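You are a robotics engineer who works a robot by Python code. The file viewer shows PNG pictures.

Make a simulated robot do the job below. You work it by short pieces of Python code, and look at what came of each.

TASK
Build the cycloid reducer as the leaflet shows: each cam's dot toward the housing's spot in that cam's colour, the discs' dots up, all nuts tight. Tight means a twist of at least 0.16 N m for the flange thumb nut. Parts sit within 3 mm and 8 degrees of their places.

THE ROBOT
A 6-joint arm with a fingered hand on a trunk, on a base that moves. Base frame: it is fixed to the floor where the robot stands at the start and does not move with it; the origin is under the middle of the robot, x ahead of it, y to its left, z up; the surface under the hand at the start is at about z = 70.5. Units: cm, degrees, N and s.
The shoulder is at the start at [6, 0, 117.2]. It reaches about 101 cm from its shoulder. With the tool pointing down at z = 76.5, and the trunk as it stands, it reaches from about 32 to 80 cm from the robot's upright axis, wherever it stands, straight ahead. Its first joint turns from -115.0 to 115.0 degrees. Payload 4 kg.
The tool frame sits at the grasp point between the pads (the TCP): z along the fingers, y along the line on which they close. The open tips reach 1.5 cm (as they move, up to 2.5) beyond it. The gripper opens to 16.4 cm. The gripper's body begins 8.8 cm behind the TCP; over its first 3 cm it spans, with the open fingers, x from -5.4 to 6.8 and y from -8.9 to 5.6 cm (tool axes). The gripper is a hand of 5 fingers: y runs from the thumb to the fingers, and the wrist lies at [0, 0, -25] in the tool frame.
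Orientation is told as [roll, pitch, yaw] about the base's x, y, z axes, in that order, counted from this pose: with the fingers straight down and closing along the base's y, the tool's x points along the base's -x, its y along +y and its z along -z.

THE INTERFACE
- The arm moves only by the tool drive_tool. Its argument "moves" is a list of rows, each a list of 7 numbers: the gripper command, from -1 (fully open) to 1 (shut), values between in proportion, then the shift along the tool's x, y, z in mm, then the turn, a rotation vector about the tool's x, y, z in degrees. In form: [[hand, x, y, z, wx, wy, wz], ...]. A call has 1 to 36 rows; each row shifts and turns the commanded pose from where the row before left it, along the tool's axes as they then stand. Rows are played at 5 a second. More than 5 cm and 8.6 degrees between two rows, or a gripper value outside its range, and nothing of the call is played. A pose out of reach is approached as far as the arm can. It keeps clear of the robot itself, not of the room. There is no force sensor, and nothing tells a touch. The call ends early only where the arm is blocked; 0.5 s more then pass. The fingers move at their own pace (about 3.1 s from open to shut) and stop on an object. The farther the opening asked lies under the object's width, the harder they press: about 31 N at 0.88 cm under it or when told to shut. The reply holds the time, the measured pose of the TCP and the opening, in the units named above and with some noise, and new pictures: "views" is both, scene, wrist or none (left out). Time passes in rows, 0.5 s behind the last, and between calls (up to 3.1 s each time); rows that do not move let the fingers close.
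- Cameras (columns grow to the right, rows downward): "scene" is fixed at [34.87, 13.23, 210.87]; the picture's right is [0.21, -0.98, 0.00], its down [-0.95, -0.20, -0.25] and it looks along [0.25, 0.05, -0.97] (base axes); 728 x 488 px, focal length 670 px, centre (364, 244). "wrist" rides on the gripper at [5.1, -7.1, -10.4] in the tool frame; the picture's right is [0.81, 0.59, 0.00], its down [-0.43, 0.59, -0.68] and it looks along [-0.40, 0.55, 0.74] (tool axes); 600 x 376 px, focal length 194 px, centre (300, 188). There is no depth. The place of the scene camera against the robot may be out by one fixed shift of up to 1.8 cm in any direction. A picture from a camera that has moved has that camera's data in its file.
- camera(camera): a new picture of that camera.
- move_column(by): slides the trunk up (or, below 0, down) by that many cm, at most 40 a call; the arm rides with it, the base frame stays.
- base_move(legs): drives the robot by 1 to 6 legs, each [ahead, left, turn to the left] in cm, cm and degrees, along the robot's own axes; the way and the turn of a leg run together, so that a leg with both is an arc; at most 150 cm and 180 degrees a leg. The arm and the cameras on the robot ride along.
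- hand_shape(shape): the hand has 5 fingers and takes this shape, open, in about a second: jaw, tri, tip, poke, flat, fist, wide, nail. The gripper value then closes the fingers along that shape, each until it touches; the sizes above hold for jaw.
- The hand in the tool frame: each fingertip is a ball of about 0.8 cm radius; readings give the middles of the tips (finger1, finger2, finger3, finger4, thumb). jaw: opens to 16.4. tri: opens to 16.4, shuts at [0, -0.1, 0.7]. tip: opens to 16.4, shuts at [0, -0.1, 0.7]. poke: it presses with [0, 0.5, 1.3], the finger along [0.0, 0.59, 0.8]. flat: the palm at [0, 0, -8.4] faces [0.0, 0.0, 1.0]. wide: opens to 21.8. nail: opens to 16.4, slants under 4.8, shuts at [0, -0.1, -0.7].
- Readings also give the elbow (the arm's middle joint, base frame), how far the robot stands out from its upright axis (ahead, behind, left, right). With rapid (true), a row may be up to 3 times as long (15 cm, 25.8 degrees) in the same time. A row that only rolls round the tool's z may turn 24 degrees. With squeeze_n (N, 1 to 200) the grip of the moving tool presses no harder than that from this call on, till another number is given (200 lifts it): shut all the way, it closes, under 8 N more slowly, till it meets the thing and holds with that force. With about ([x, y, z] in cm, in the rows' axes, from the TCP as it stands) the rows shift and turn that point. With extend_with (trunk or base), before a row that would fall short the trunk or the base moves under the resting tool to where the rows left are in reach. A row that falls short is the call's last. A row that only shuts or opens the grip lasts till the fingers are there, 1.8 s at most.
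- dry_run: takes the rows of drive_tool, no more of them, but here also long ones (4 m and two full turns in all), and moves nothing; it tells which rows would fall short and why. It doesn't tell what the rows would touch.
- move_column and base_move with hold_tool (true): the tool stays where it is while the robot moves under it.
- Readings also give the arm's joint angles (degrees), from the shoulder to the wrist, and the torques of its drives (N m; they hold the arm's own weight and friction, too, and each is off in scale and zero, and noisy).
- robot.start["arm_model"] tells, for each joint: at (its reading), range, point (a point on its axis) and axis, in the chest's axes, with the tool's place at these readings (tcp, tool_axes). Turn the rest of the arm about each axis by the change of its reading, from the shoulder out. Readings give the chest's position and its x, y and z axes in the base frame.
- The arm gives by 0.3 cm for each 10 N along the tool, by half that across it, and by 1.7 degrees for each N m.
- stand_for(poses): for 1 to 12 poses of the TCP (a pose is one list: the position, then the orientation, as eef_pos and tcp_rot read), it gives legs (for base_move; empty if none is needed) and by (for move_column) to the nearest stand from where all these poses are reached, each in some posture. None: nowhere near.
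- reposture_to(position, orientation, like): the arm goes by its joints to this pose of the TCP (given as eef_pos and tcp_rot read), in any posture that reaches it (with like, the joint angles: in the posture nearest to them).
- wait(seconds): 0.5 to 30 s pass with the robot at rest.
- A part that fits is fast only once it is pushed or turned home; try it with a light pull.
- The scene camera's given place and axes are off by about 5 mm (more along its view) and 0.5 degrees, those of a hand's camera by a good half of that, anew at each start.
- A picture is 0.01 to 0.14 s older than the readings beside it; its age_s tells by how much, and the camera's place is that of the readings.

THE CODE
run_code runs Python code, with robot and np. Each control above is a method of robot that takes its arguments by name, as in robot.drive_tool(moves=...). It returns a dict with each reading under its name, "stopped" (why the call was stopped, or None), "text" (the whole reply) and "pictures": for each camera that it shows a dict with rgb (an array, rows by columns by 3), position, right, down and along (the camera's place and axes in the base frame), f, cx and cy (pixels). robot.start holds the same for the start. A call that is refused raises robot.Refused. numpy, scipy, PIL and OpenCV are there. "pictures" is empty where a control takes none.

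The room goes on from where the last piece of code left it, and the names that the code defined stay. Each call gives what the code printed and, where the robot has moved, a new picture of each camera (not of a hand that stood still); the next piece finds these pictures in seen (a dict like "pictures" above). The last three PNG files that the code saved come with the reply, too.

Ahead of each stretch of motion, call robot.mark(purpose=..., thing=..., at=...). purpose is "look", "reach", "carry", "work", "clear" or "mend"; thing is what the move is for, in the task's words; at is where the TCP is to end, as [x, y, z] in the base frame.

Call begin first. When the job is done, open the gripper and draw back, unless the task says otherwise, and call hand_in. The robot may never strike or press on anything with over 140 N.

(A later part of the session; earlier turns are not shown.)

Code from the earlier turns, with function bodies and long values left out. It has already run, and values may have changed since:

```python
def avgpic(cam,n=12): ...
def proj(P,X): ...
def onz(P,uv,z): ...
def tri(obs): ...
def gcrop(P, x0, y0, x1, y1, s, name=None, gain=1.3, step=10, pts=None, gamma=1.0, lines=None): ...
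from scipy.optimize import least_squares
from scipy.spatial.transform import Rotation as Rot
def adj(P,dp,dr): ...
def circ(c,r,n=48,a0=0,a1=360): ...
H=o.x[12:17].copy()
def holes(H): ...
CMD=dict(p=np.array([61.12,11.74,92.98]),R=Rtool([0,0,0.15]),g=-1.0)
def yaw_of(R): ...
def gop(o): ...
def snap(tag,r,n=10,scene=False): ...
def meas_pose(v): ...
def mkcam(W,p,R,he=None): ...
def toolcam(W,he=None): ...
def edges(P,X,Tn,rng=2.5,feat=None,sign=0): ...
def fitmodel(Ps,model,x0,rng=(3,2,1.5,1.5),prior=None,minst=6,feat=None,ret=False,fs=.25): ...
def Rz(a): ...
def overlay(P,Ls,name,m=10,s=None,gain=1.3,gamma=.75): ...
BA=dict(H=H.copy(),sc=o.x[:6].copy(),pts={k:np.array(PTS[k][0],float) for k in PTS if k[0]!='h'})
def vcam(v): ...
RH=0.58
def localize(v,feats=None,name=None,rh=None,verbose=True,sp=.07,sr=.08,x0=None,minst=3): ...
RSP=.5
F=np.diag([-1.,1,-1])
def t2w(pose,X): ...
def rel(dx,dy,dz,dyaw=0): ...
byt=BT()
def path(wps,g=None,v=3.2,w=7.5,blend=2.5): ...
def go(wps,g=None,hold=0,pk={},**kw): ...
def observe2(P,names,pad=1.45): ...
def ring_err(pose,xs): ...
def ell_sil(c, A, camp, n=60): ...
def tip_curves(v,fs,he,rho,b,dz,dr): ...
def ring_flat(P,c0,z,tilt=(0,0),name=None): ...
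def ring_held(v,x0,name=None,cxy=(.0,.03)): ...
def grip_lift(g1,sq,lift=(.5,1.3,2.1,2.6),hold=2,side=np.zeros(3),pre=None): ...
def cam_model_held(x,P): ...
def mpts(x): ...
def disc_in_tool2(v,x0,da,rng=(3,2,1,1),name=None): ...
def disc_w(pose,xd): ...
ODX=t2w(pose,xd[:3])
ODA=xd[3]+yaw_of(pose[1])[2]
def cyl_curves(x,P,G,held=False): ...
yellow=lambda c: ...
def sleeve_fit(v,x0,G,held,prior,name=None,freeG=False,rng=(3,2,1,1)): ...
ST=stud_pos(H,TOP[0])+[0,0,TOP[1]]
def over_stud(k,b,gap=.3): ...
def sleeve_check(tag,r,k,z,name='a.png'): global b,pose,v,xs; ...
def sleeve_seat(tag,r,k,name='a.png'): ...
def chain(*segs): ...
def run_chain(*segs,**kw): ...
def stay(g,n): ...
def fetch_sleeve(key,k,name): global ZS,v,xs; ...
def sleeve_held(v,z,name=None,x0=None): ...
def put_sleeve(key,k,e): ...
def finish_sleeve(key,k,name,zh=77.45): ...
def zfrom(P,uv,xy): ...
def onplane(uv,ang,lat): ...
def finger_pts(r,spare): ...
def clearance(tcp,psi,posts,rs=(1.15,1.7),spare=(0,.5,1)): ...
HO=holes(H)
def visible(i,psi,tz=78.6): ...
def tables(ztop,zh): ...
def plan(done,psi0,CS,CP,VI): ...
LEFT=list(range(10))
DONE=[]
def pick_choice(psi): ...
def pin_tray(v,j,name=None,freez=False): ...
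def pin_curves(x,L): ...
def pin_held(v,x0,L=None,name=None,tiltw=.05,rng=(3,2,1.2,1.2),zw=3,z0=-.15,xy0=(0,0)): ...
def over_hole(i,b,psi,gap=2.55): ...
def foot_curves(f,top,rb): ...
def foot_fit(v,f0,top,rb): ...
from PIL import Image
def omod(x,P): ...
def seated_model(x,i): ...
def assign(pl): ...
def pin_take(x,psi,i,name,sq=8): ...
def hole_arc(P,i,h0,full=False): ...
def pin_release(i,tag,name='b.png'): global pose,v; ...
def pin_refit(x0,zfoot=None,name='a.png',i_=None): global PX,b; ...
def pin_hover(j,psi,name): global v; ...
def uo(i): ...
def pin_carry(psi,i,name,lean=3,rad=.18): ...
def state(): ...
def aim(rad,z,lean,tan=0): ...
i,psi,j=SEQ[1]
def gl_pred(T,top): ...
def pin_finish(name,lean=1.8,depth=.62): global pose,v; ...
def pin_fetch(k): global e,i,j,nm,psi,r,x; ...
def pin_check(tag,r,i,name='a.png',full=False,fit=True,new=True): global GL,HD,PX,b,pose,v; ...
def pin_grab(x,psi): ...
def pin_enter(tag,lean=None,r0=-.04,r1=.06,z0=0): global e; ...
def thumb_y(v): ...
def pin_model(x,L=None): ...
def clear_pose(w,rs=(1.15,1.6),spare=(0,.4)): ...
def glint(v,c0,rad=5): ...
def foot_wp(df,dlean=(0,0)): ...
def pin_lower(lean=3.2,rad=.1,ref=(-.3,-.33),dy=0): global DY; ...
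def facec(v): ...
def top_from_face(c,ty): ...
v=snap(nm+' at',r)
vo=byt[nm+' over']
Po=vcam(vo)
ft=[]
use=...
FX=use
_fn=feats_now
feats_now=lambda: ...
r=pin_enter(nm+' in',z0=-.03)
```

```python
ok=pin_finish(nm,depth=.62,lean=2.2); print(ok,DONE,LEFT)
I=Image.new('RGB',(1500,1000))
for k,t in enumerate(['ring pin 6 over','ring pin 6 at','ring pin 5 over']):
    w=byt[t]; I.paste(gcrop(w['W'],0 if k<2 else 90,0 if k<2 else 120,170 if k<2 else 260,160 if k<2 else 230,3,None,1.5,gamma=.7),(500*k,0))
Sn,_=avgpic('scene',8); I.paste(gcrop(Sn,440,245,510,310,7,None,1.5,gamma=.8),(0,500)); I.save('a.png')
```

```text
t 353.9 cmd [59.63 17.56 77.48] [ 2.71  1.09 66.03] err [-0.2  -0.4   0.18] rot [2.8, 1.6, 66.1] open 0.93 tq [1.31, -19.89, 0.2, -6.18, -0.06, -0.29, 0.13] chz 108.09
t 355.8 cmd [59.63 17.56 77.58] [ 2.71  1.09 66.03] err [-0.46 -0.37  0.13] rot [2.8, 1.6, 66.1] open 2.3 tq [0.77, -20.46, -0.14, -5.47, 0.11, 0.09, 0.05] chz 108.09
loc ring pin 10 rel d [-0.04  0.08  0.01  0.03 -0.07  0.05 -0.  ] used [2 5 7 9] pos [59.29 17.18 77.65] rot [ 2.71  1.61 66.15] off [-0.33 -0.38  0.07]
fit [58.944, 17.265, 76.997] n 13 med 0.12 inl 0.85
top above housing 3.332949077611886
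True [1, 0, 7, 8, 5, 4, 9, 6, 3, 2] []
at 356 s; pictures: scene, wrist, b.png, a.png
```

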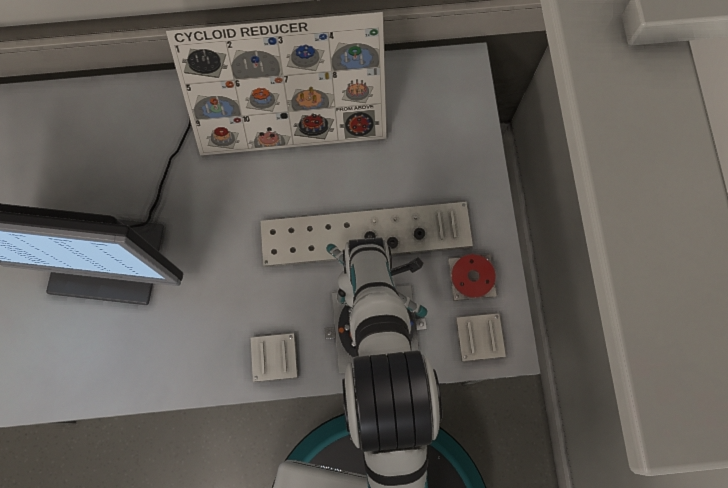

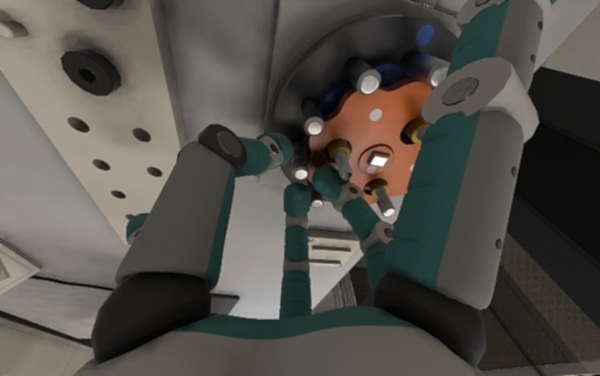

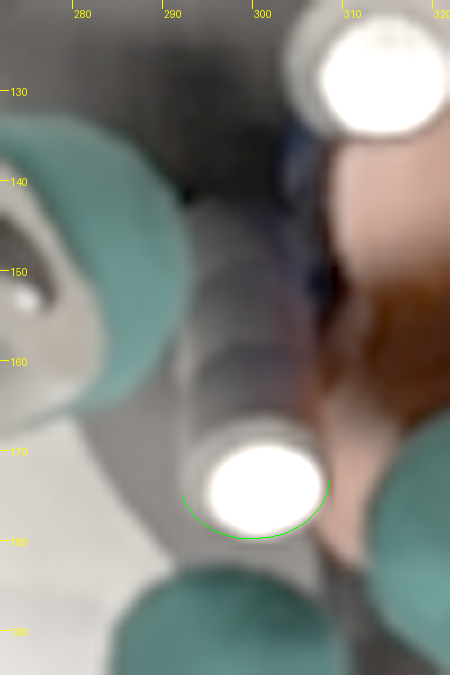

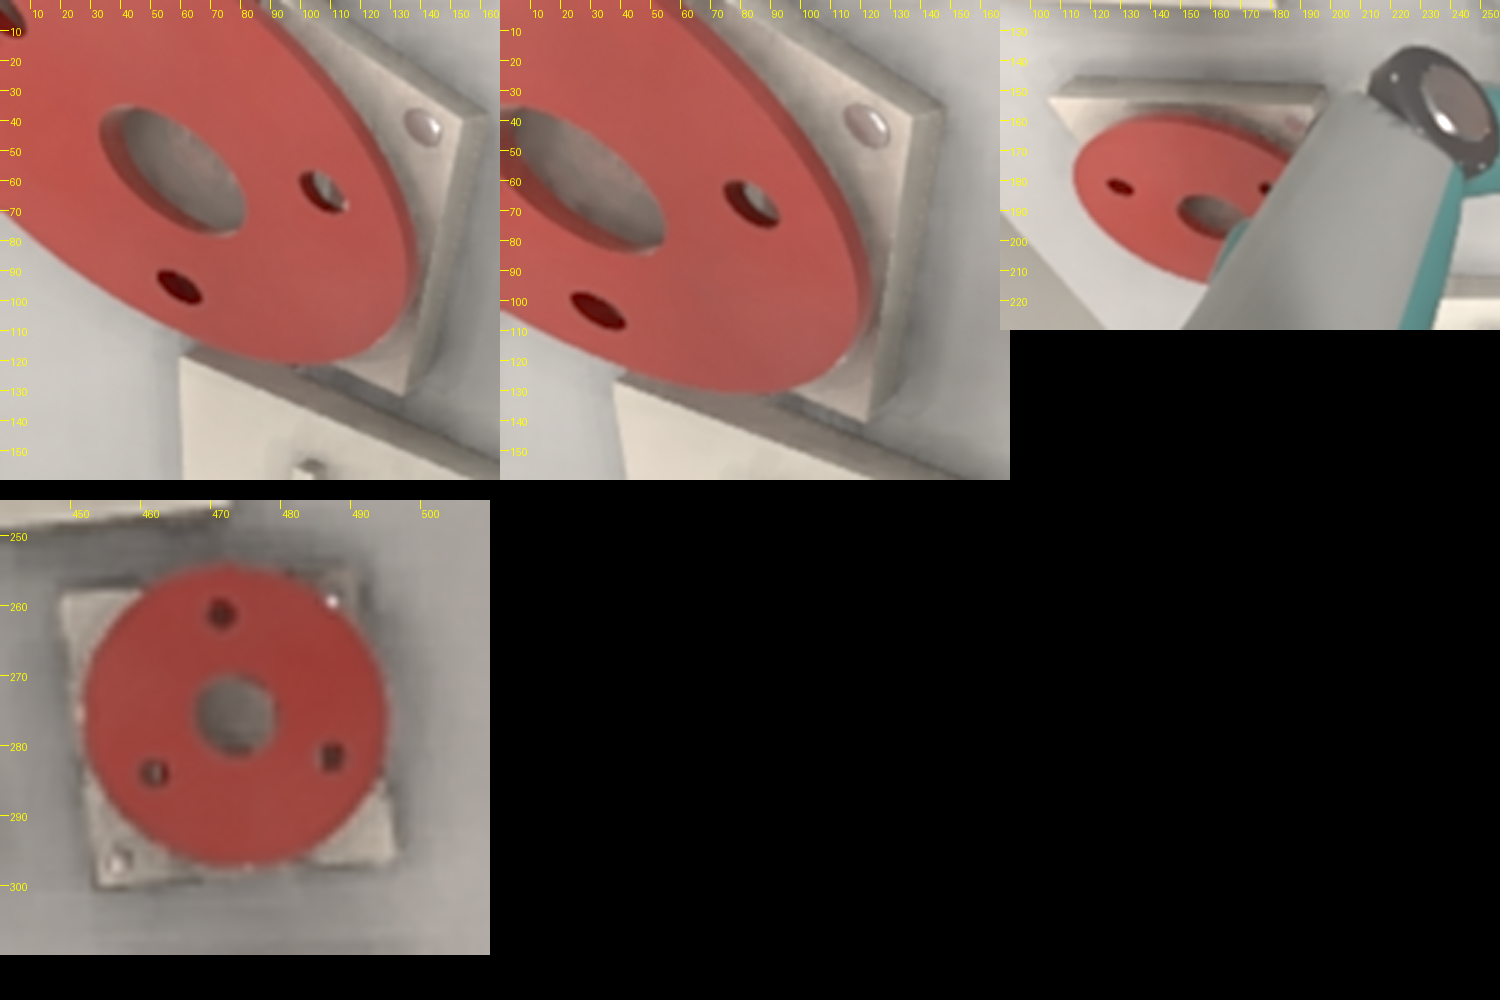

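```python
def flange_model(x,P):
    cx,cy,cz,a,R_,th,rh,rc,Rh=x; c=np.array([cx,cy,cz]); d=P['position']-c; az=np.degrees(np.arctan2(d[1],d[0]))
    L=[circ(c,R_,40,az+80,az+280),circ(c,R_,20,az-55,az+55),circ(c-[0,0,th],R_,20,az-55,az+55),circ(c,rc,30),circ(c-[0,0,th],rc,12,az+140,az+220)]
    return L+[circ(c+Rz(a+120*k)@[Rh,0,0],rh,16) for k in range(3)]
Sa=adj(Sn,BA['sc'][:3],BA['sc'][3:])
print([onz(Sa,np.array(u),73.5) for u in ((473.6,275.7),(471.6,261.3),(487.4,281.5),(462,283.8))])
Ps=[vcam(byt[t]) for t in ('ring pin 6 over','ring pin 6 at','ring pin 6 rel','ring pin 5 over','ring pin 5 at','pin3 over')]
print(tri([Ps[0],Ps[3],Sa],[np.array([57.,57]),np.array([161,192.]),np.array([473.6,275.7])]) if 1 else '')
```

```text
[array([68.91, -4.05, 73.5 ]), array([71.89, -3.14, 73.5 ]), array([68.26, -7.08, 73.5 ]), array([66.7 , -1.95, 73.5 ])]
Traceback (most recent call last):
  File "code178", line 8, in <module>
    print(tri([Ps[0],Ps[3],Sa],[np.array([57.,57]),np.array([161,192.]),np.array([473.6,275.7])]) if 1 else '')
          ~~~^^^^^^^^^^^^^^^^^^^^^^^^^^^^^^^^^^^^^^^^^^^^^^^^^^^^^^^^^^^^^^^^^^^^^^^^^^^^^^^^^^^^
TypeError: tri() takes 1 positional argument but 2 were given
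at 356 s; pictures: none, as the robot has not moved
```

```python
c0=tri(list(zip([Ps[0],Ps[3],Sa],[np.array([58.,58]),np.array([161,192.]),np.array([473.6,275.7])]))); print(c0)
c0=c0[0] if isinstance(c0,tuple) else c0
FL=fitmodel(Ps[:5]+[Sa],flange_model,[c0[0],c0[1],c0[2],17,4.6,.6,.45,1.25,3.1],rng=(6,4,2.5,1.5,1.2),minst=4)
I=Image.new('RGB',(1600,1000))
for k,P in enumerate([Ps[0],Ps[1],Ps[3],Sa]):
    im=overlay(P,flange_model(FL,P),None,m=6); I.paste(im.resize((int(im.width*.62),int(im.height*.62))),(800*(k%2),500*(k//2)))
I.save('a.png')
```

```text
(array([68.88, -4.08, 73.61]), [array([ 1.12, -0.25]), array([0.06, 0.5 ]), array([0.23, 0.04])])
fit [68.88, -4.049, 73.648, 17.2, 4.596, 0.57, 0.436, 1.261, 3.099] n 723 med 0.21 inl 0.85
at 356 s; pictures: a.png
```

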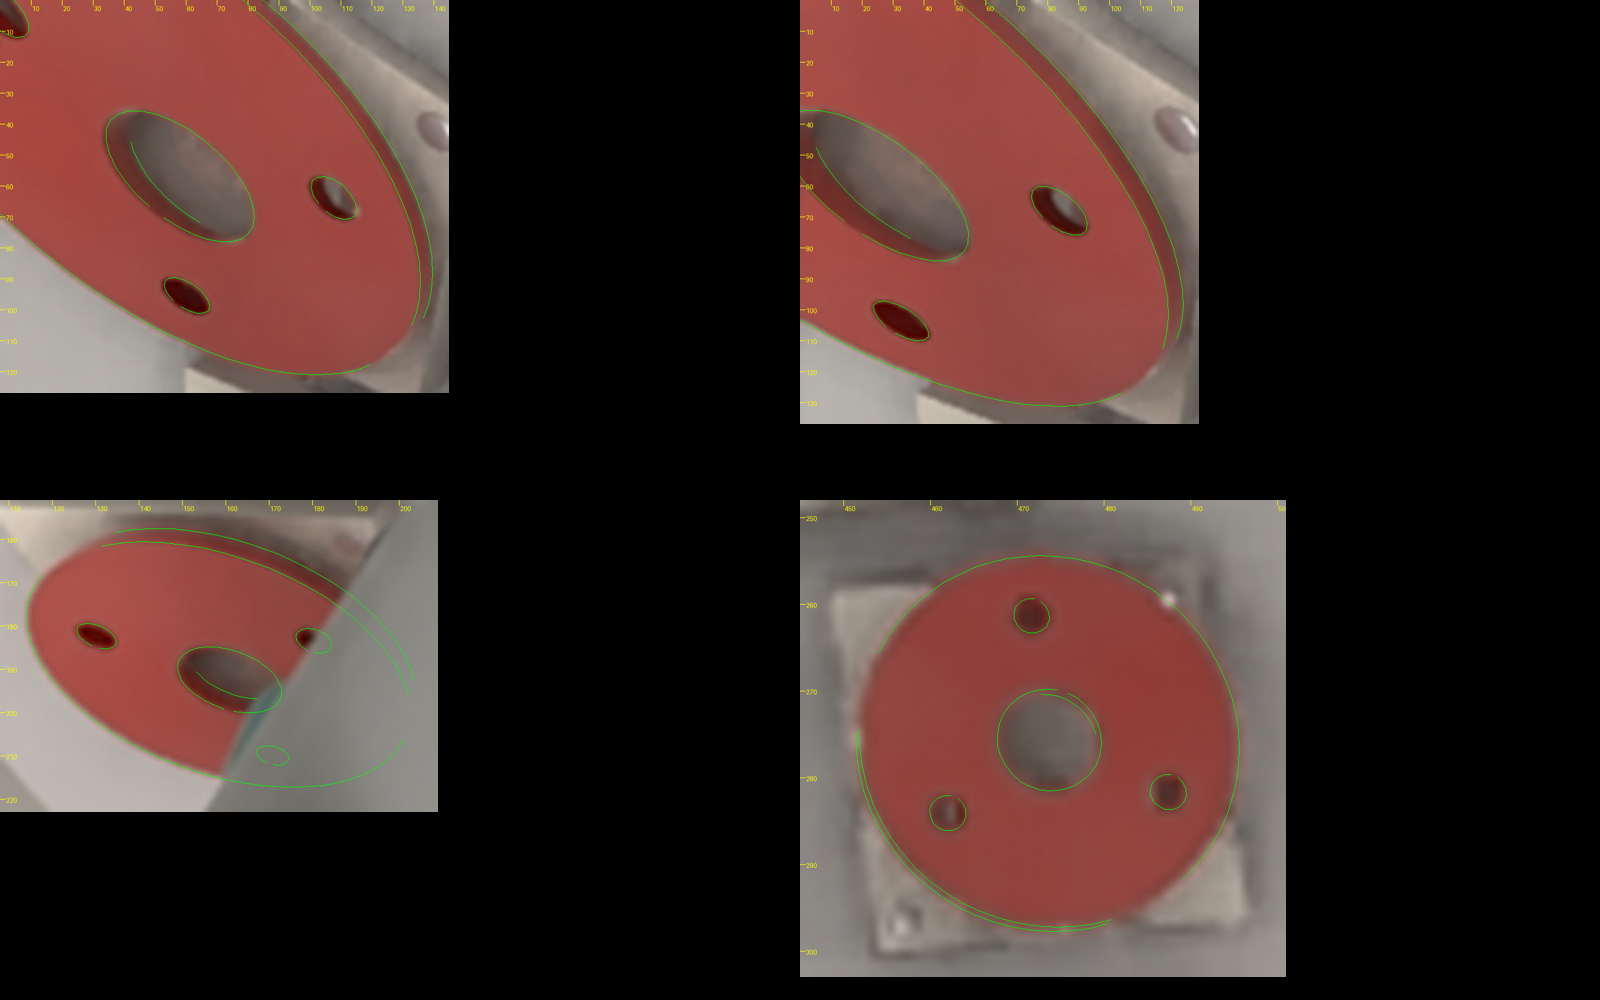

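```python
rails=[[onz(Sa,np.array(u,float),73.05)[:2] for u in p] for p in (((440,211),(442.5,239)),((453,210),(455.5,238)),((469.5,322),(473,353)),((490,320),(494,351)))]
print(np.round(rails,1))
for ps in (-36.8,-.8,35.2):
    for ang in (198,342):
        q=np.array([FL[:2]+rr*Rz(ang+ps)[:2,0] for rr in (9.3,10,11.9)])
        d=[min(np.hypot(*(a+(b_-a)*np.linspace(0,1,30)[:,None]-qq).T).min() for a,b_ in rails) for qq in q]; print(ps,ang,np.round(q[0],1),np.round(d,1))
for t in ('bdisc hover','bdisc grip','bdisc over','odisc lift','odisc over','odisc low'): print(t,byt[t]['cp'],yaw_of(byt[t]['cR']),byt[t]['r']['opening'],byt[t]['r']['fingertips'])
```

```text
[[[ 81.7   5.3]
  [ 75.6   3.7]]

 [[ 82.5   2.6]
  [ 76.4   1. ]]

 [[ 59.2  -4.8]
  [ 53.   -6.6]]

 [[ 60.4  -8.9]
  [ 54.3 -10.7]]]
-36.8 198 [60.1 -1.1] [3.9 4.  4.9]
-36.8 342 [ 74.2 -11.6] [12.8 13.3 14.8]
-0.8 198 [60.  -6.8] [2.1 2.1 2.1]
-0.8 342 [77.7 -7. ] [8.2 8.5 9.6]
35.2 198 [ 63.3 -11.5] [3.8 4.  4.8]
35.2 342 [77.8 -1.3] [2.6 2.6 2.5]
bdisc hover [44.17 33.46 78.2 ] [-0.18 -0.09 62.2 ] 12.79 [[11.12, -3.7, -1.15], [4.26, 5.86, 0.7], [-4.33, 5.95, 0.72], [-11.27, -3.59, -0.96], [-0.05, -7.28, 0.76]]
bdisc grip [44.37 33.31 74.29] [-0.18 -0.09 62.2 ] 9.71 [[9.38, -3.11, 0.2], [3.15, 4.38, 0.61], [-3.44, 4.4, 0.67], [-9.8, -3.2, 0.1], [-0.02, -5.91, 0.55]]
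bdisc over [54.4  13.72 80.7 ] [-0.12 -0.16 37.19] 9.73 [[8.87, -2.92, 0.48], [3.15, 4.38, 0.61], [-3.44, 4.4, 0.67], [-8.98, -2.9, 0.49], [-0.02, -5.91, 0.55]]
odisc lift [56.88 -7.32 77.09] [   0.     0.  -127.8] 10.48 [[8.83, -2.9, 0.48], [3.17, 4.42, 0.66], [-3.31, 4.32, 0.58], [-8.96, -2.9, 0.46], [0.02, -5.88, 0.72]]
odisc over [54.29 14.56 80.3 ] [   0.      0.   -103.01] 10.54 [[8.83, -2.9, 0.48], [3.34, 4.4, 0.58], [-3.34, 4.56, 0.6], [-8.96, -2.9, 0.46], [0.02, -5.88, 0.72]]
odisc low [54.25 14.6  77.28] [   0.      0.   -103.31] 10.55 [[8.83, -2.9, 0.48], [3.21, 4.39, 0.64], [-3.34, 4.56, 0.6], [-8.96, -2.9, 0.46], [0.02, -5.88, 0.72]]
at 356 s; pictures: none, as the robot has not moved
```

```python
feats_now=_fn
PSF=35.2; c=FL[:3]-[-.3,-.25,0]
robot.mark(purpose='reach',thing='flange',at=[FL[0],FL[1],FL[2]+.3])
r=go([rel(0,0,81-CMD['p'][2]),(c[0],c[1],80.5,PSF,0,0),(c[0],c[1],75.7,PSF,0,0)],g=lambda p,s: gop(2.3+9*np.clip((s-.2)/.5,0,1)),hold=3,pk=dict(v=2.2,blend=1.5))
v=snap('flange hover',r,scene=True)
def flange_hand(v,x0,rng=(3,2,1.2,1),name=None,prior=None):
    T=toolcam(v['W'])
    def m(x,P):
        R=Rot.from_rotvec(np.radians([x[4],x[5],0])).as_matrix()
        return [l@R.T+x[:3] for l in flange_model(np.r_[0,0,0,x[3],FL[4:]],dict(position=T['position']-x[:3]))]
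    x=fitmodel(T,m,x0,rng=rng,minst=5,prior=prior)
    if name: overlay(T,m(x,T),name,m=25)
    return x
p,R=meas_pose(v); x0=(R@F).T@(FL[:3]-p); print(x0,r['fingertips'])
xf=flange_hand(v,np.r_[x0,FL[3]-PSF,0,0],name='a.png')
```

```text
t 359.7 cmd [69.18 -3.8  75.7 ] [ 0.   0.  35.2] err [-0.27 -0.33  0.2 ] rot [0.0, 0.1, 35.2] open 11.26 tq [1.58, -23.63, 0.23, -6.62, -0.02, -0.18, 0.12] chz 108.15
[ 0.07  0.11 -2.28] [[11.27, -3.76, -1.02], [3.76, 5.16, 0.75], [-3.8, 5.17, 0.69], [-11.28, -3.73, -1.08], [0.0, -6.39, 0.72]]
fit [0.112, 0.026, -2.183, -18.011, -0.295, 0.085] n 159 med 0.18 inl 0.89
at 360 s; pictures: scene, wrist, a.png
```

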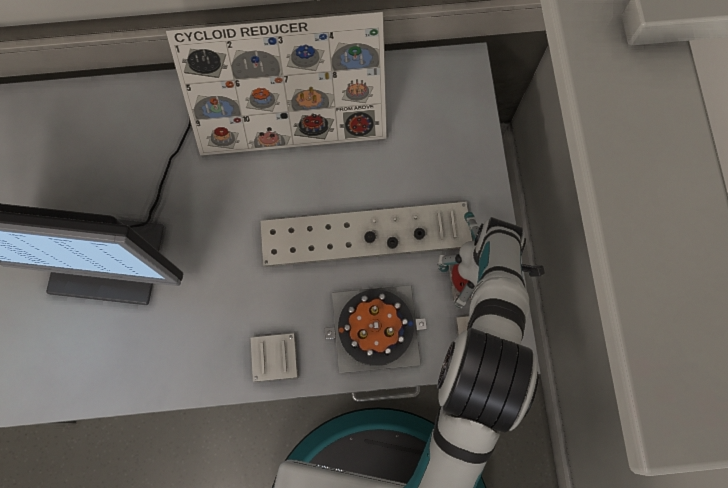

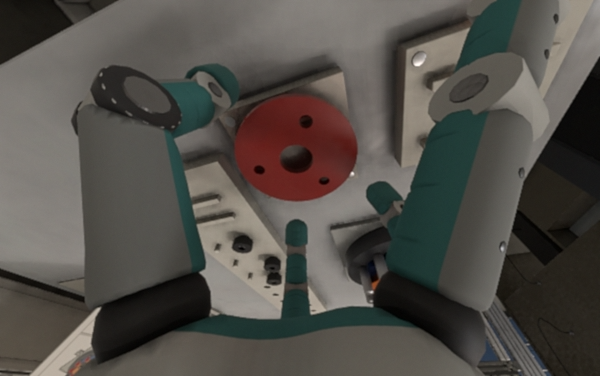

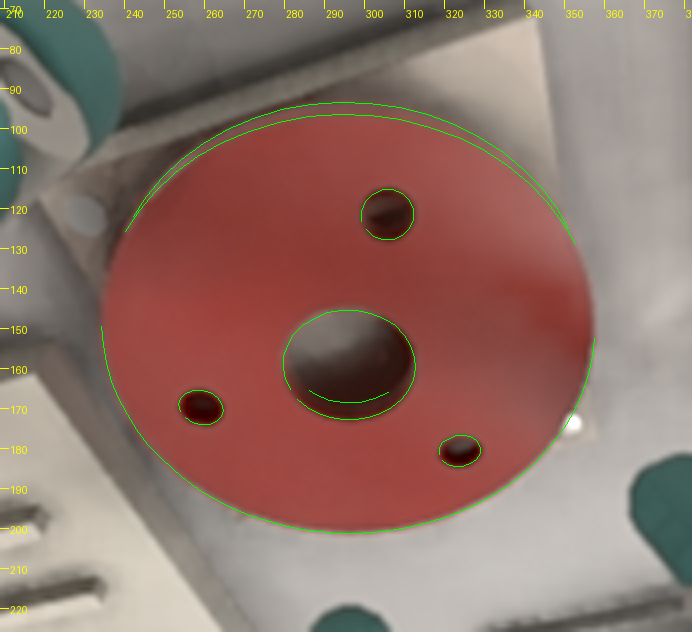

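```python
d=Rz(PSF)@xf[:3]
r=go([rel(d[0],d[1],-.6),rel(d[0],d[1],xf[2]+.36)],g=lambda p,s: gop(11.3-s*.9),hold=1,pk=dict(v=.7,blend=.3))
v=snap('flange low',r); xf=flange_hand(v,np.r_[0,0,-.33,xf[3:]],name='a.png'); print(r['fingertips'])
gcrop(v['W'],200,70,400,260,4,'b.png',1.4,gamma=.75)
```

```text
t 361.1 cmd [69.26 -3.71 73.88] [ 0.   0.  35.2] err [-0.48 -0.4   0.23] rot [0.0, 0.1, 35.2] open 10.33 tq [1.37, -24.25, -0.13, -5.49, -0.05, -0.07, 0.17] chz 108.15
fit [0.02, -0.032, -0.42, -17.994, -0.202, 0.072] n 151 med 0.15 inl 0.93
[[11.2, -3.58, -1.13], [3.46, 4.78, 0.72], [-3.46, 4.77, 0.67], [-11.25, -3.69, -1.1], [0.0, -6.06, 0.75]]
at 361 s; pictures: scene, wrist, a.png, b.png
```

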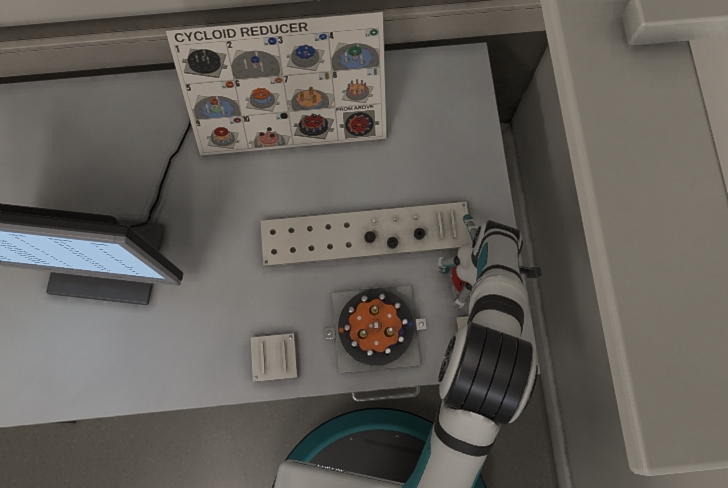

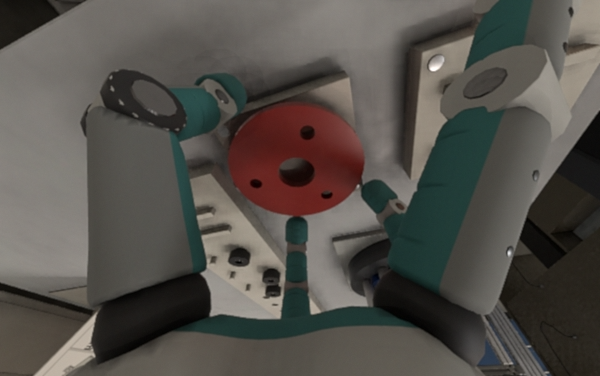

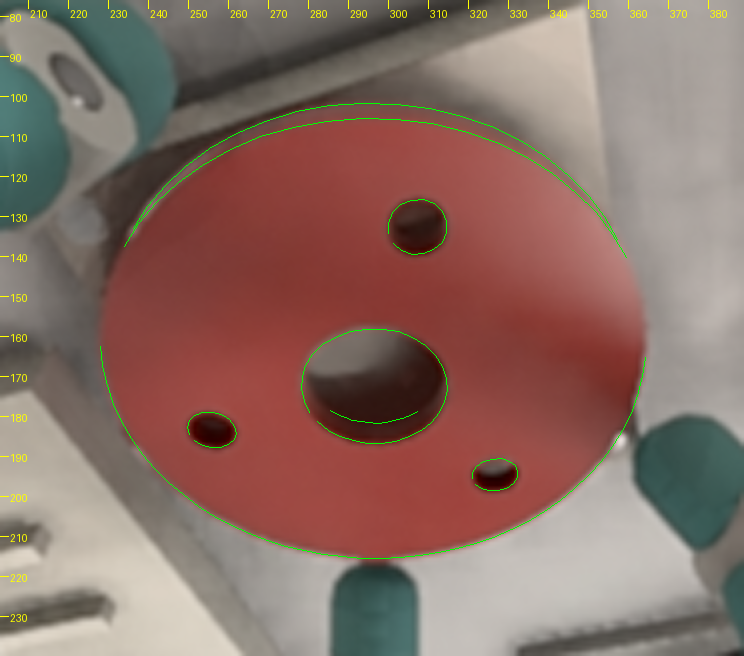

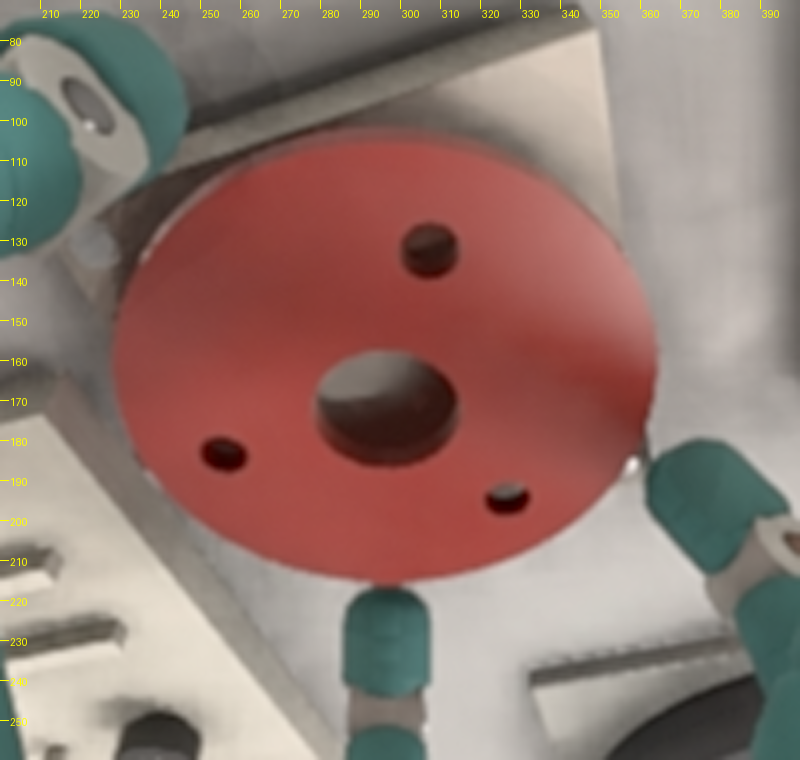

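```python
r=run_chain(lambda:path([rel(0,0,-.13)],v=.5),lambda:stay(CMD['g'],1),lambda:stay(1.0,2),lambda:path([rel(0,0,1.6)],v=.8),squeeze_n=14)
v=snap('flange lift',r); xf=flange_hand(v,np.r_[0,0,-.3,xf[3:]],name='a.png',rng=(4,3,2,1.2,1)); print(r['fingertips'])
```

```text
t 364.1 cmd [69.26 -3.71 75.35] [ 0.   0.  35.2] err [-0.41 -0.53 -0.01] rot [0.0, 0.1, 35.2] open 8.58 tq [1.62, -23.55, 0.08, -6.81, 0.0, -0.06, 0.03] chz 108.15
fit [0.02, 0.014, -0.27, -17.767, -0.176, 0.05] n 151 med 0.15 inl 0.92
[[8.95, -2.86, 0.57], [2.97, 4.09, 0.66], [-3.03, 4.23, 0.7], [-8.95, -2.88, 0.58], [-0.02, -5.01, 0.64]]
at 364 s; pictures: scene, wrist, a.png
```

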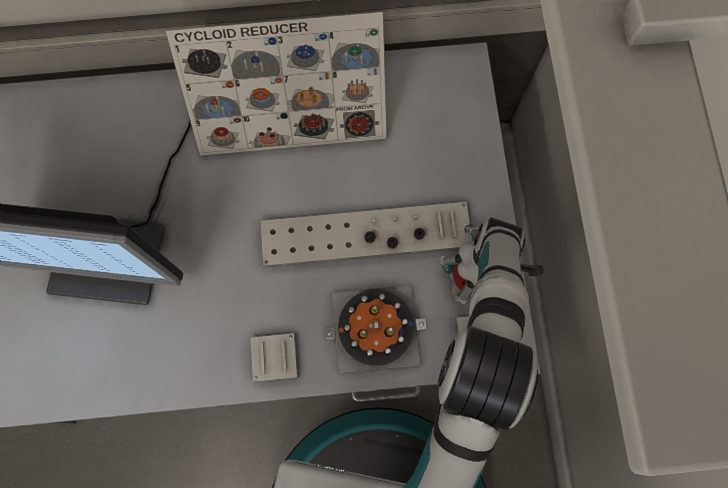

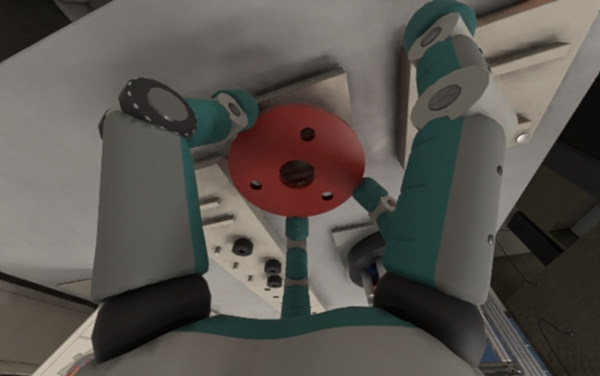

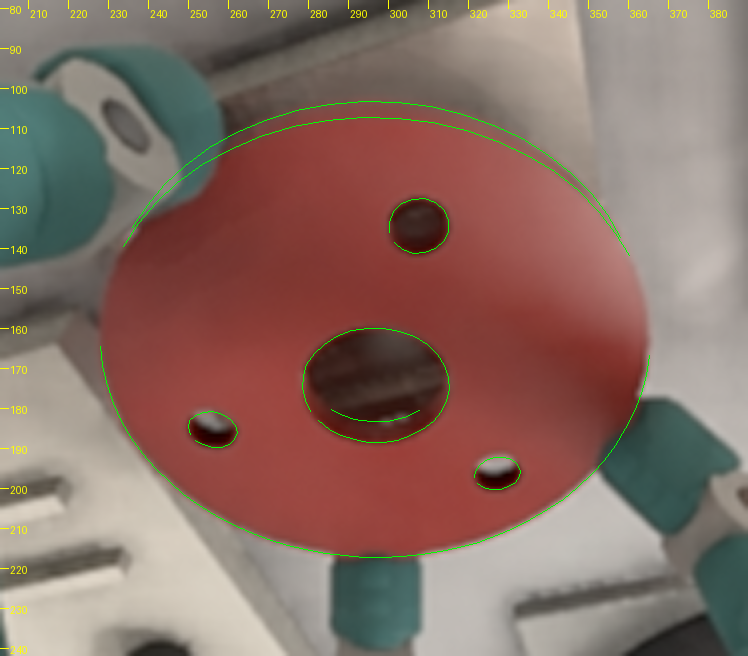

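```python
ZTOP=78.76; STC=np.mean([s[:2] for s in ST],0); ps_=17.2-xf[3]
t=np.r_[STC,ZTOP+.35+.6]-Rz(ps_)@xf[:3]-[-.28,-.28,.12]
robot.mark(purpose='carry',thing='flange',at=[STC[0],STC[1],77.55])
r=go([rel(-.3,.4,81.0-CMD['p'][2]),(t[0],t[1],81.0,ps_),(*t,ps_)],hold=1,pk=dict(v=2.0,blend=2.2))
v=snap('flange over',r); xf=flange_hand(v,xf,name='a.png')
gcrop(v['W'],170,30,430,260,4,'b.png',1.4,gamma=.7)
```

```text
t 368.2 cmd [54.48 14.18 79.86] [ 0.    0.   34.97] err [-0.18 -0.33  0.15] rot [-0.2, 0.3, 34.6] open 8.57 tq [2.11, -16.69, -0.04, -5.0, 0.02, -0.23, -0.02] chz 108.14
fit [0.052, -0.008, -0.26, -17.896, -0.224, 0.282] n 156 med 0.18 inl 0.89
at 368 s; pictures: scene, wrist, a.png, b.png
```

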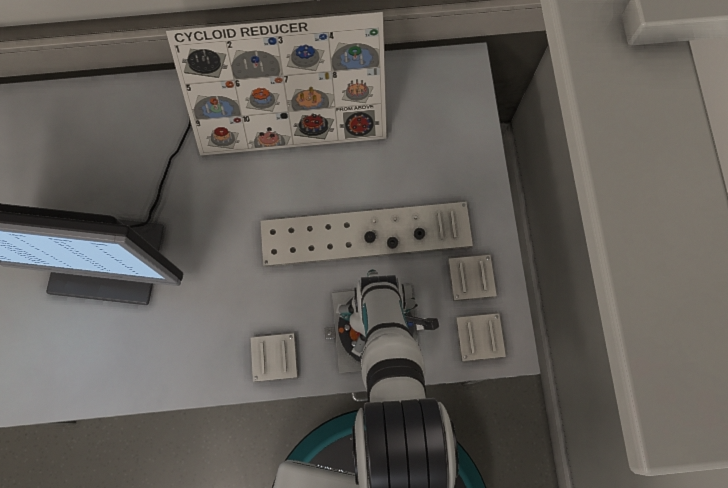

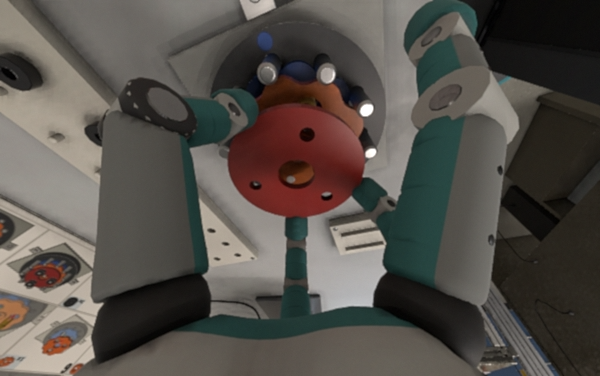

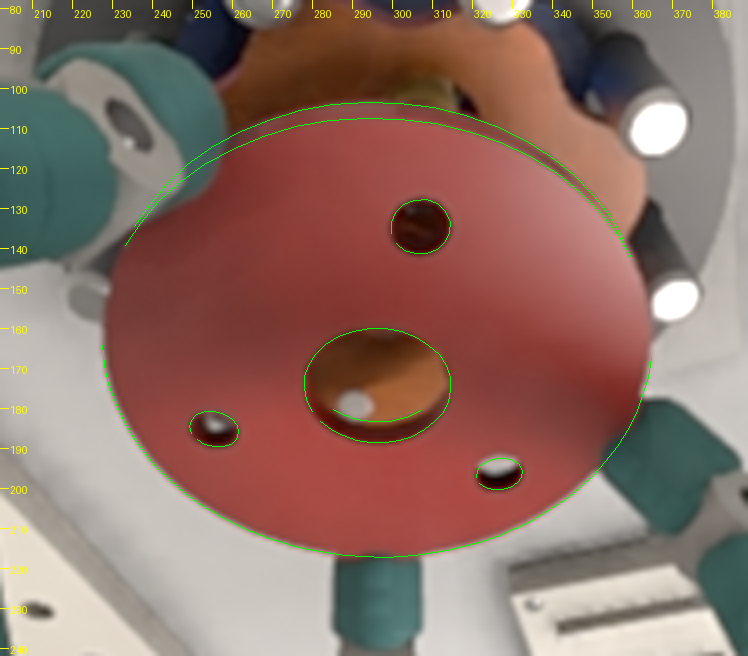

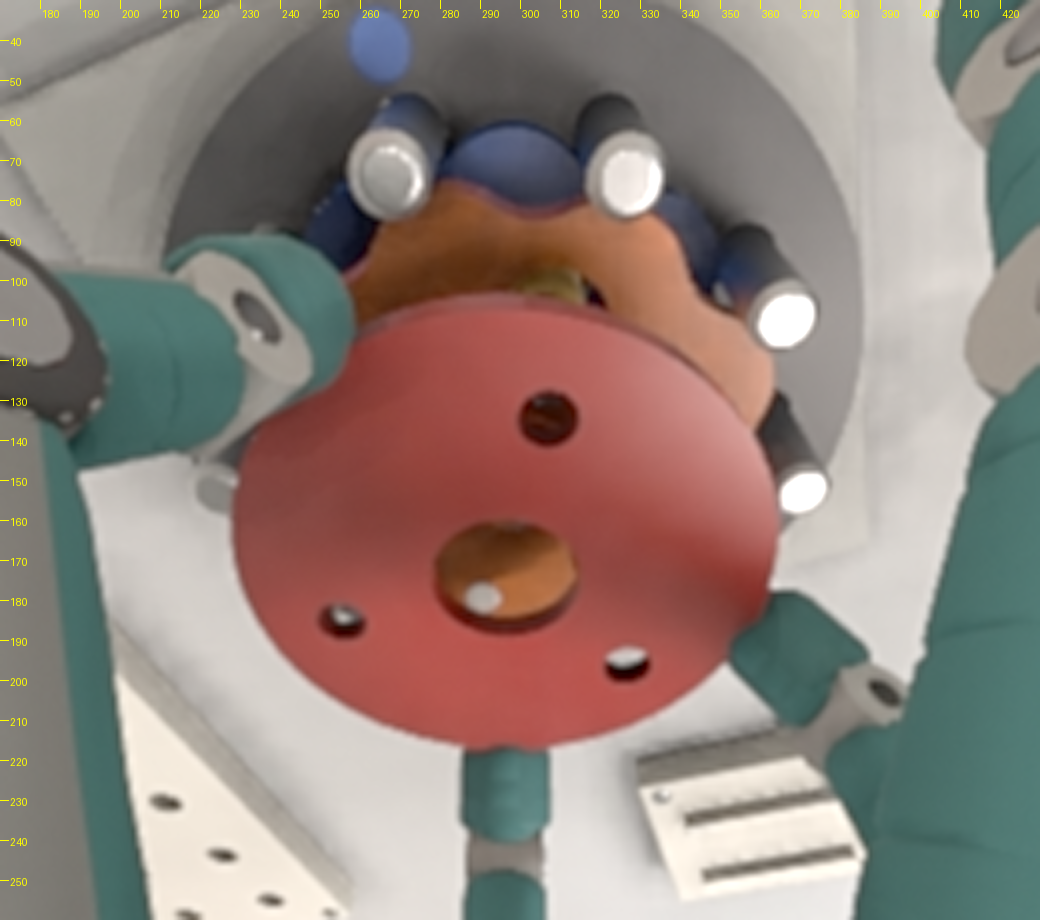

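```python
ref=byt['bdisc over']; localize(ref,[(X,RH) for X in holes(H)]+[(BA['pts']['ospot'],RSP),(BA['pts']['bspot'],RSP)]); Pr=vcam(ref)
I=Image.new('RGB',(1600,900))
I.paste(gcrop(Pr,150,0,410,260,3,None,1.4,gamma=.7,lines=[proj(Pr,circ(H[:3]-[0,0,.15],7.9,90,0,359))]),(0,0))
pose=localize(v,[(BA['pts']['bspot'],RSP)]); P=vcam(v)
I.paste(gcrop(P,150,0,410,260,3,None,1.4,gamma=.7,lines=[proj(P,circ(H[:3]-[0,0,.15],7.9,90,0,359))]+[proj(P,circ(HO[k],.62,20,0,359)) for k in (5,6,7)]+[proj(P,circ(np.r_[s[:2],ZTOP],.39,20,0,359)) for s in ST]),(800,0)); I.save('a.png')
print(BA['pts'].keys())
```

```text
loc bdisc over d [ 0.    0.03 -0.03  0.   -0.   -0.01  0.01] used [ 5  6  7 11] pos [54.3  13.49 80.79] rot [-0.2   0.08 36.98] off [-0.1  -0.23  0.09]
loc flange over d [-0.03  0.11  0.01  0.02  0.    0.   -0.  ] used [0] pos [54.26 13.92 80.01] rot [-0.15  0.27 34.63] off [-0.22 -0.26  0.15]
dict_keys(['ospot', 'bspot', 'bd1', 'bd2', 'bd3', 'bcd', 'ocd', 'od1', 'sl1', 'sl2', 'sl3', 'fh1', 'nt3', 'nt2', 'ts2', 'nt1'])
at 368 s; pictures: a.png
```

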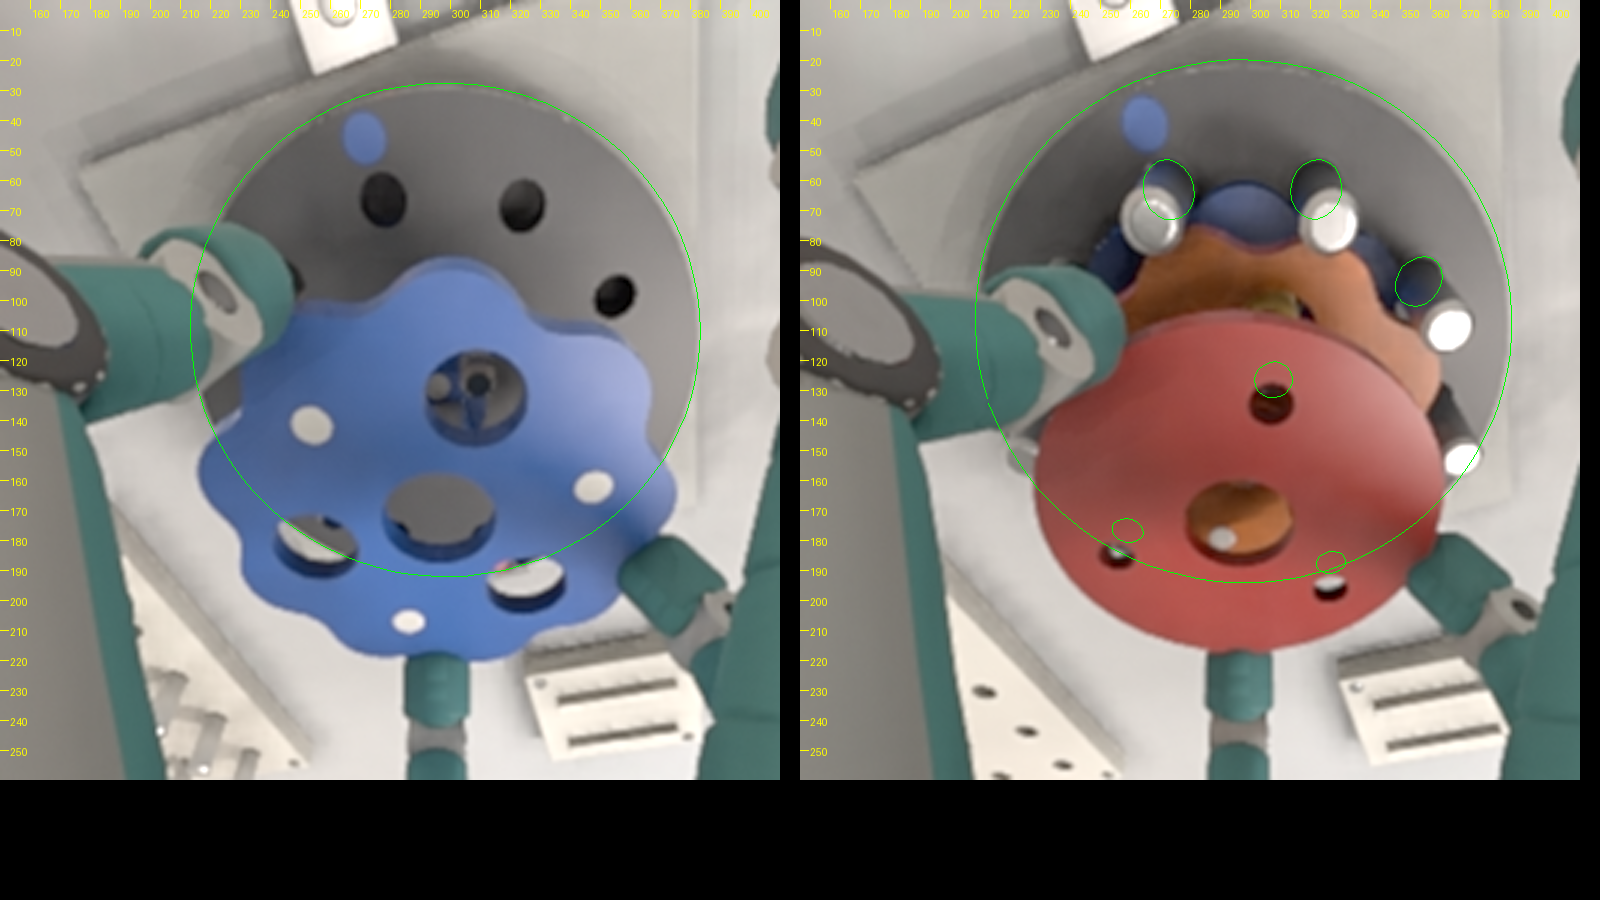

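```python
def edge_ref(P,curves,rg=2.5,minst=5):
    Xs,Ts=[],[]
    for L in curves:
        Tn=np.gradient(L,axis=0); u,n,s=edges(P,L,Tn,rg); ok=(s>minst)&(u[:,1]>2)
        Xs+= [onz(P,uu,z) for uu,z in zip(u[ok],L[ok,2])]; Ts+=list(Tn[ok])
    return np.array(Xs),np.array(Ts)
def ln3(P,a,b_,z,n=10): return np.array([onz(P,np.array(a)+(np.array(b_,float)-a)*t,z) for t in np.linspace(.12,.88,n)])
cur=[circ(H[:3]-[0,0,.15],7.85,40,165,232),circ(H[:3]-[0,0,.15],7.85,24,298,335),circ(BA['pts']['bspot'],RSP,24),
     ln3(Pr,(247.7,0),(255,24.7),72.9),ln3(Pr,(255,24.7),(282.7,14),72.9),ln3(Pr,(324.7,225),(335,253),72.25),ln3(Pr,(335,253),(384,248),72.25),ln3(Pr,(177,54),(250,27),72.25)]
EX,ET=edge_ref(Pr,cur); print(len(EX))
def loc_edges(v,EX,ET,name=None,sp=.1,sr=.08):
    p0,R0=meas_pose(v); x=np.zeros(6)
    if 'pose' in v: x[:3]=v['pose'][0]-p0
    cam=lambda x: mkcam(v['W'],p0+x[:3],Rot.from_rotvec(np.radians(x[3:6])).as_matrix()@R0)
    for rg in (2.5,1.5,1.2,1.2):
        u,nn,s=edges(cam(x),EX,ET,rg); ok=(s>4)&(u[:,1]>2)
        def ff(x):
            e=(((proj(cam(x),EX)-u)*nn).sum(1)/.3)[ok]; return np.r_[np.sign(e)*np.sqrt(np.log1p(e*e)),x[:3]/sp,x[3:6]/sr]
        x=least_squares(ff,x).x
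    e=((proj(cam(x),EX)-u)*nn).sum(1)[ok]
    v['pose']=(p0+x[:3],Rot.from_rotvec(np.radians(x[3:6])).as_matrix()@R0)
    print('loc',v['tag'],'d',x,'n',ok.sum(),'med',np.median(abs(e)).round(2),'pos',v['pose'][0],'rot',yaw_of(v['pose'][1]),'off',v['pose'][0]-v['cp'])
    if name: gcrop(cam(x),150,0,410,260,4,name,1.4,gamma=.7,pts=proj(cam(x),EX[ok]))
    return v['pose']
pose=loc_edges(v,EX,ET,'a.png')
def flange_err(pose,xf):
    R=Rot.from_rotvec(np.radians([xf[4],xf[5],0])).as_matrix()
    E=np.array([t2w(pose,xf[:3]+R@(Rz(xf[3]+120*k)@[3.09,0,0]+[0,0,-.6]))-np.r_[STC+3.09*Rz(17.2+120*k)[:2,0],ZTOP] for k in range(3)])
    m=E.mean(0); da=np.degrees(np.mean([np.cross(Rz(17.2+120*k)[:,0],E[k]-m)[2] for k in range(3)])/3.09); print('hole - stud',np.round(E,2).tolist(),'mean',m,'dyaw',round(da,2)); return m,da
m,da=flange_err(pose,xf)
```

```text
128
loc flange over d [-0.04  0.11  0.08 -0.04 -0.04 -0.01] n 119 med 0.15 pos [54.25 13.92 80.09] rot [-0.22  0.27 34.62] off [-0.23 -0.26  0.23]
hole - stud [[0.1, -0.01, 0.45], [0.11, 0.03, 0.45], [0.07, 0.02, 0.5]] mean [0.09 0.01 0.47] dyaw -0.48
at 368 s; pictures: a.png
```

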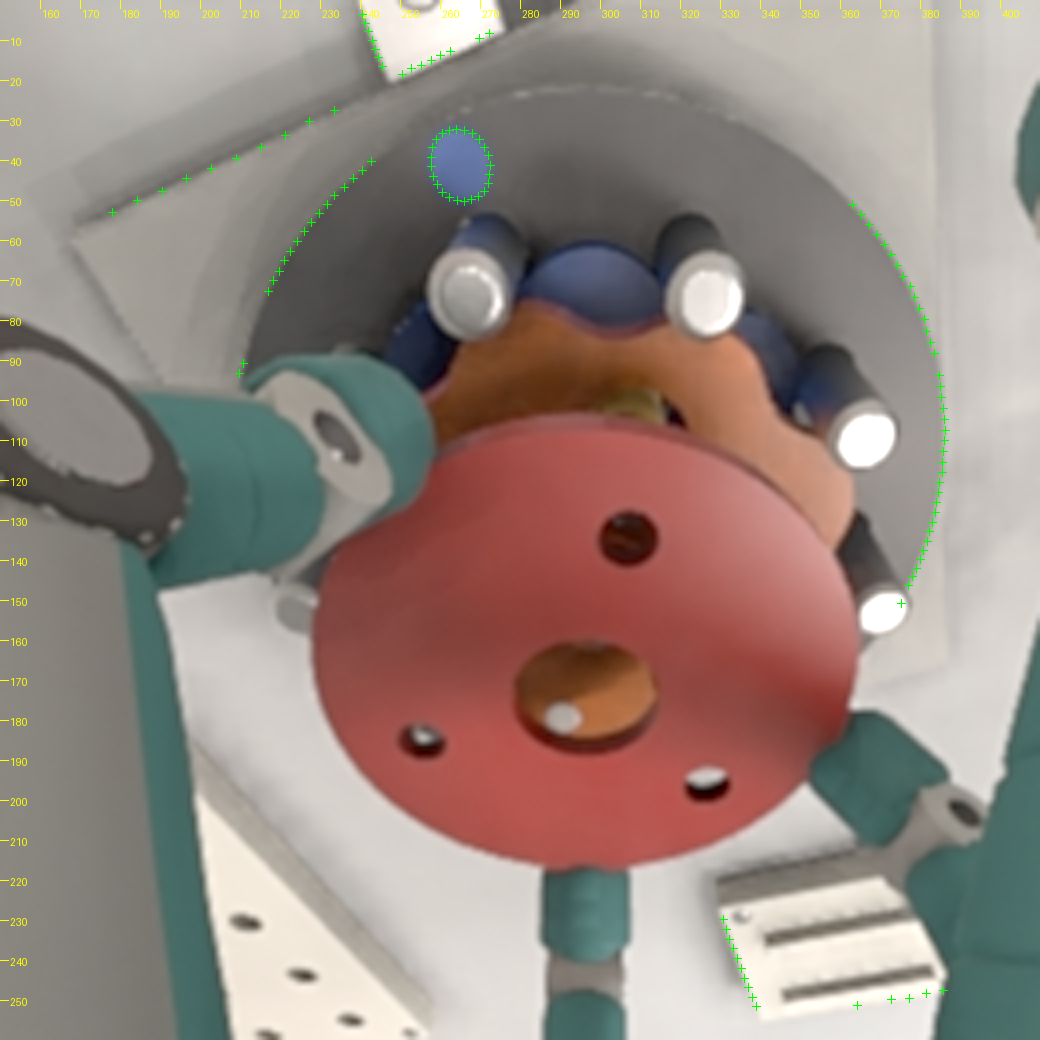

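```python
def flange_check(tag,r,name='a.png'):
    global v,pose,xf,m,da
    v=snap(tag,r); xf=flange_hand(v,xf); pose=loc_edges(v,EX,ET); m,da=flange_err(pose,xf); P=vcam(v)
    I=Image.new('RGB',(1500,900))
    for k in range(3):
        s=np.r_[STC+3.09*Rz(17.2+120*k)[:2,0],ZTOP]; u=proj(P,t2w(pose,xf[:3]+Rz(xf[3]+120*k)@[3.09,0,0])[None])[0].astype(int)
        I.paste(gcrop(P,u[0]-14,u[1]-14,u[0]+14,u[1]+11,17,None,2.2,gamma=.7,lines=[proj(P,circ(s,.39,20,0,359))]),(500*k,0)); I.paste(gcrop(P,u[0]-14,u[1]-14,u[0]+14,u[1]+11,17,None,2.2,gamma=.7),(500*k,450))
    I.save(name)
r=go([rel(-.09,-.01,-.3,.6)],hold=1,pk=dict(v=.12,w=.4))
flange_check('flange at',r)
```

```text
t 369.5 cmd [54.39 14.17 79.56] [ 0.    0.   35.57] err [-0.3  -0.35  0.15] rot [-0.1, 0.3, 35.1] open 8.57 tq [1.61, -17.48, 0.24, -5.2, -0.05, -0.12, 0.08] chz 108.14
fit [0.057, -0.004, -0.27, -17.897, -0.104, 0.258] n 153 med 0.14 inl 0.9
loc flange at d [-0.01  0.06 -0.02  0.01 -0.02  0.01] n 124 med 0.17 pos [54.08 13.81 79.7 ] rot [-0.1   0.36 35.12] off [-0.31 -0.36  0.14]
hole - stud [[-0.09, -0.09, 0.04], [-0.09, -0.09, 0.07], [-0.09, -0.09, 0.1]] mean [-0.09 -0.09  0.07] dyaw 0.02
at 370 s; pictures: scene, wrist, a.png
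```

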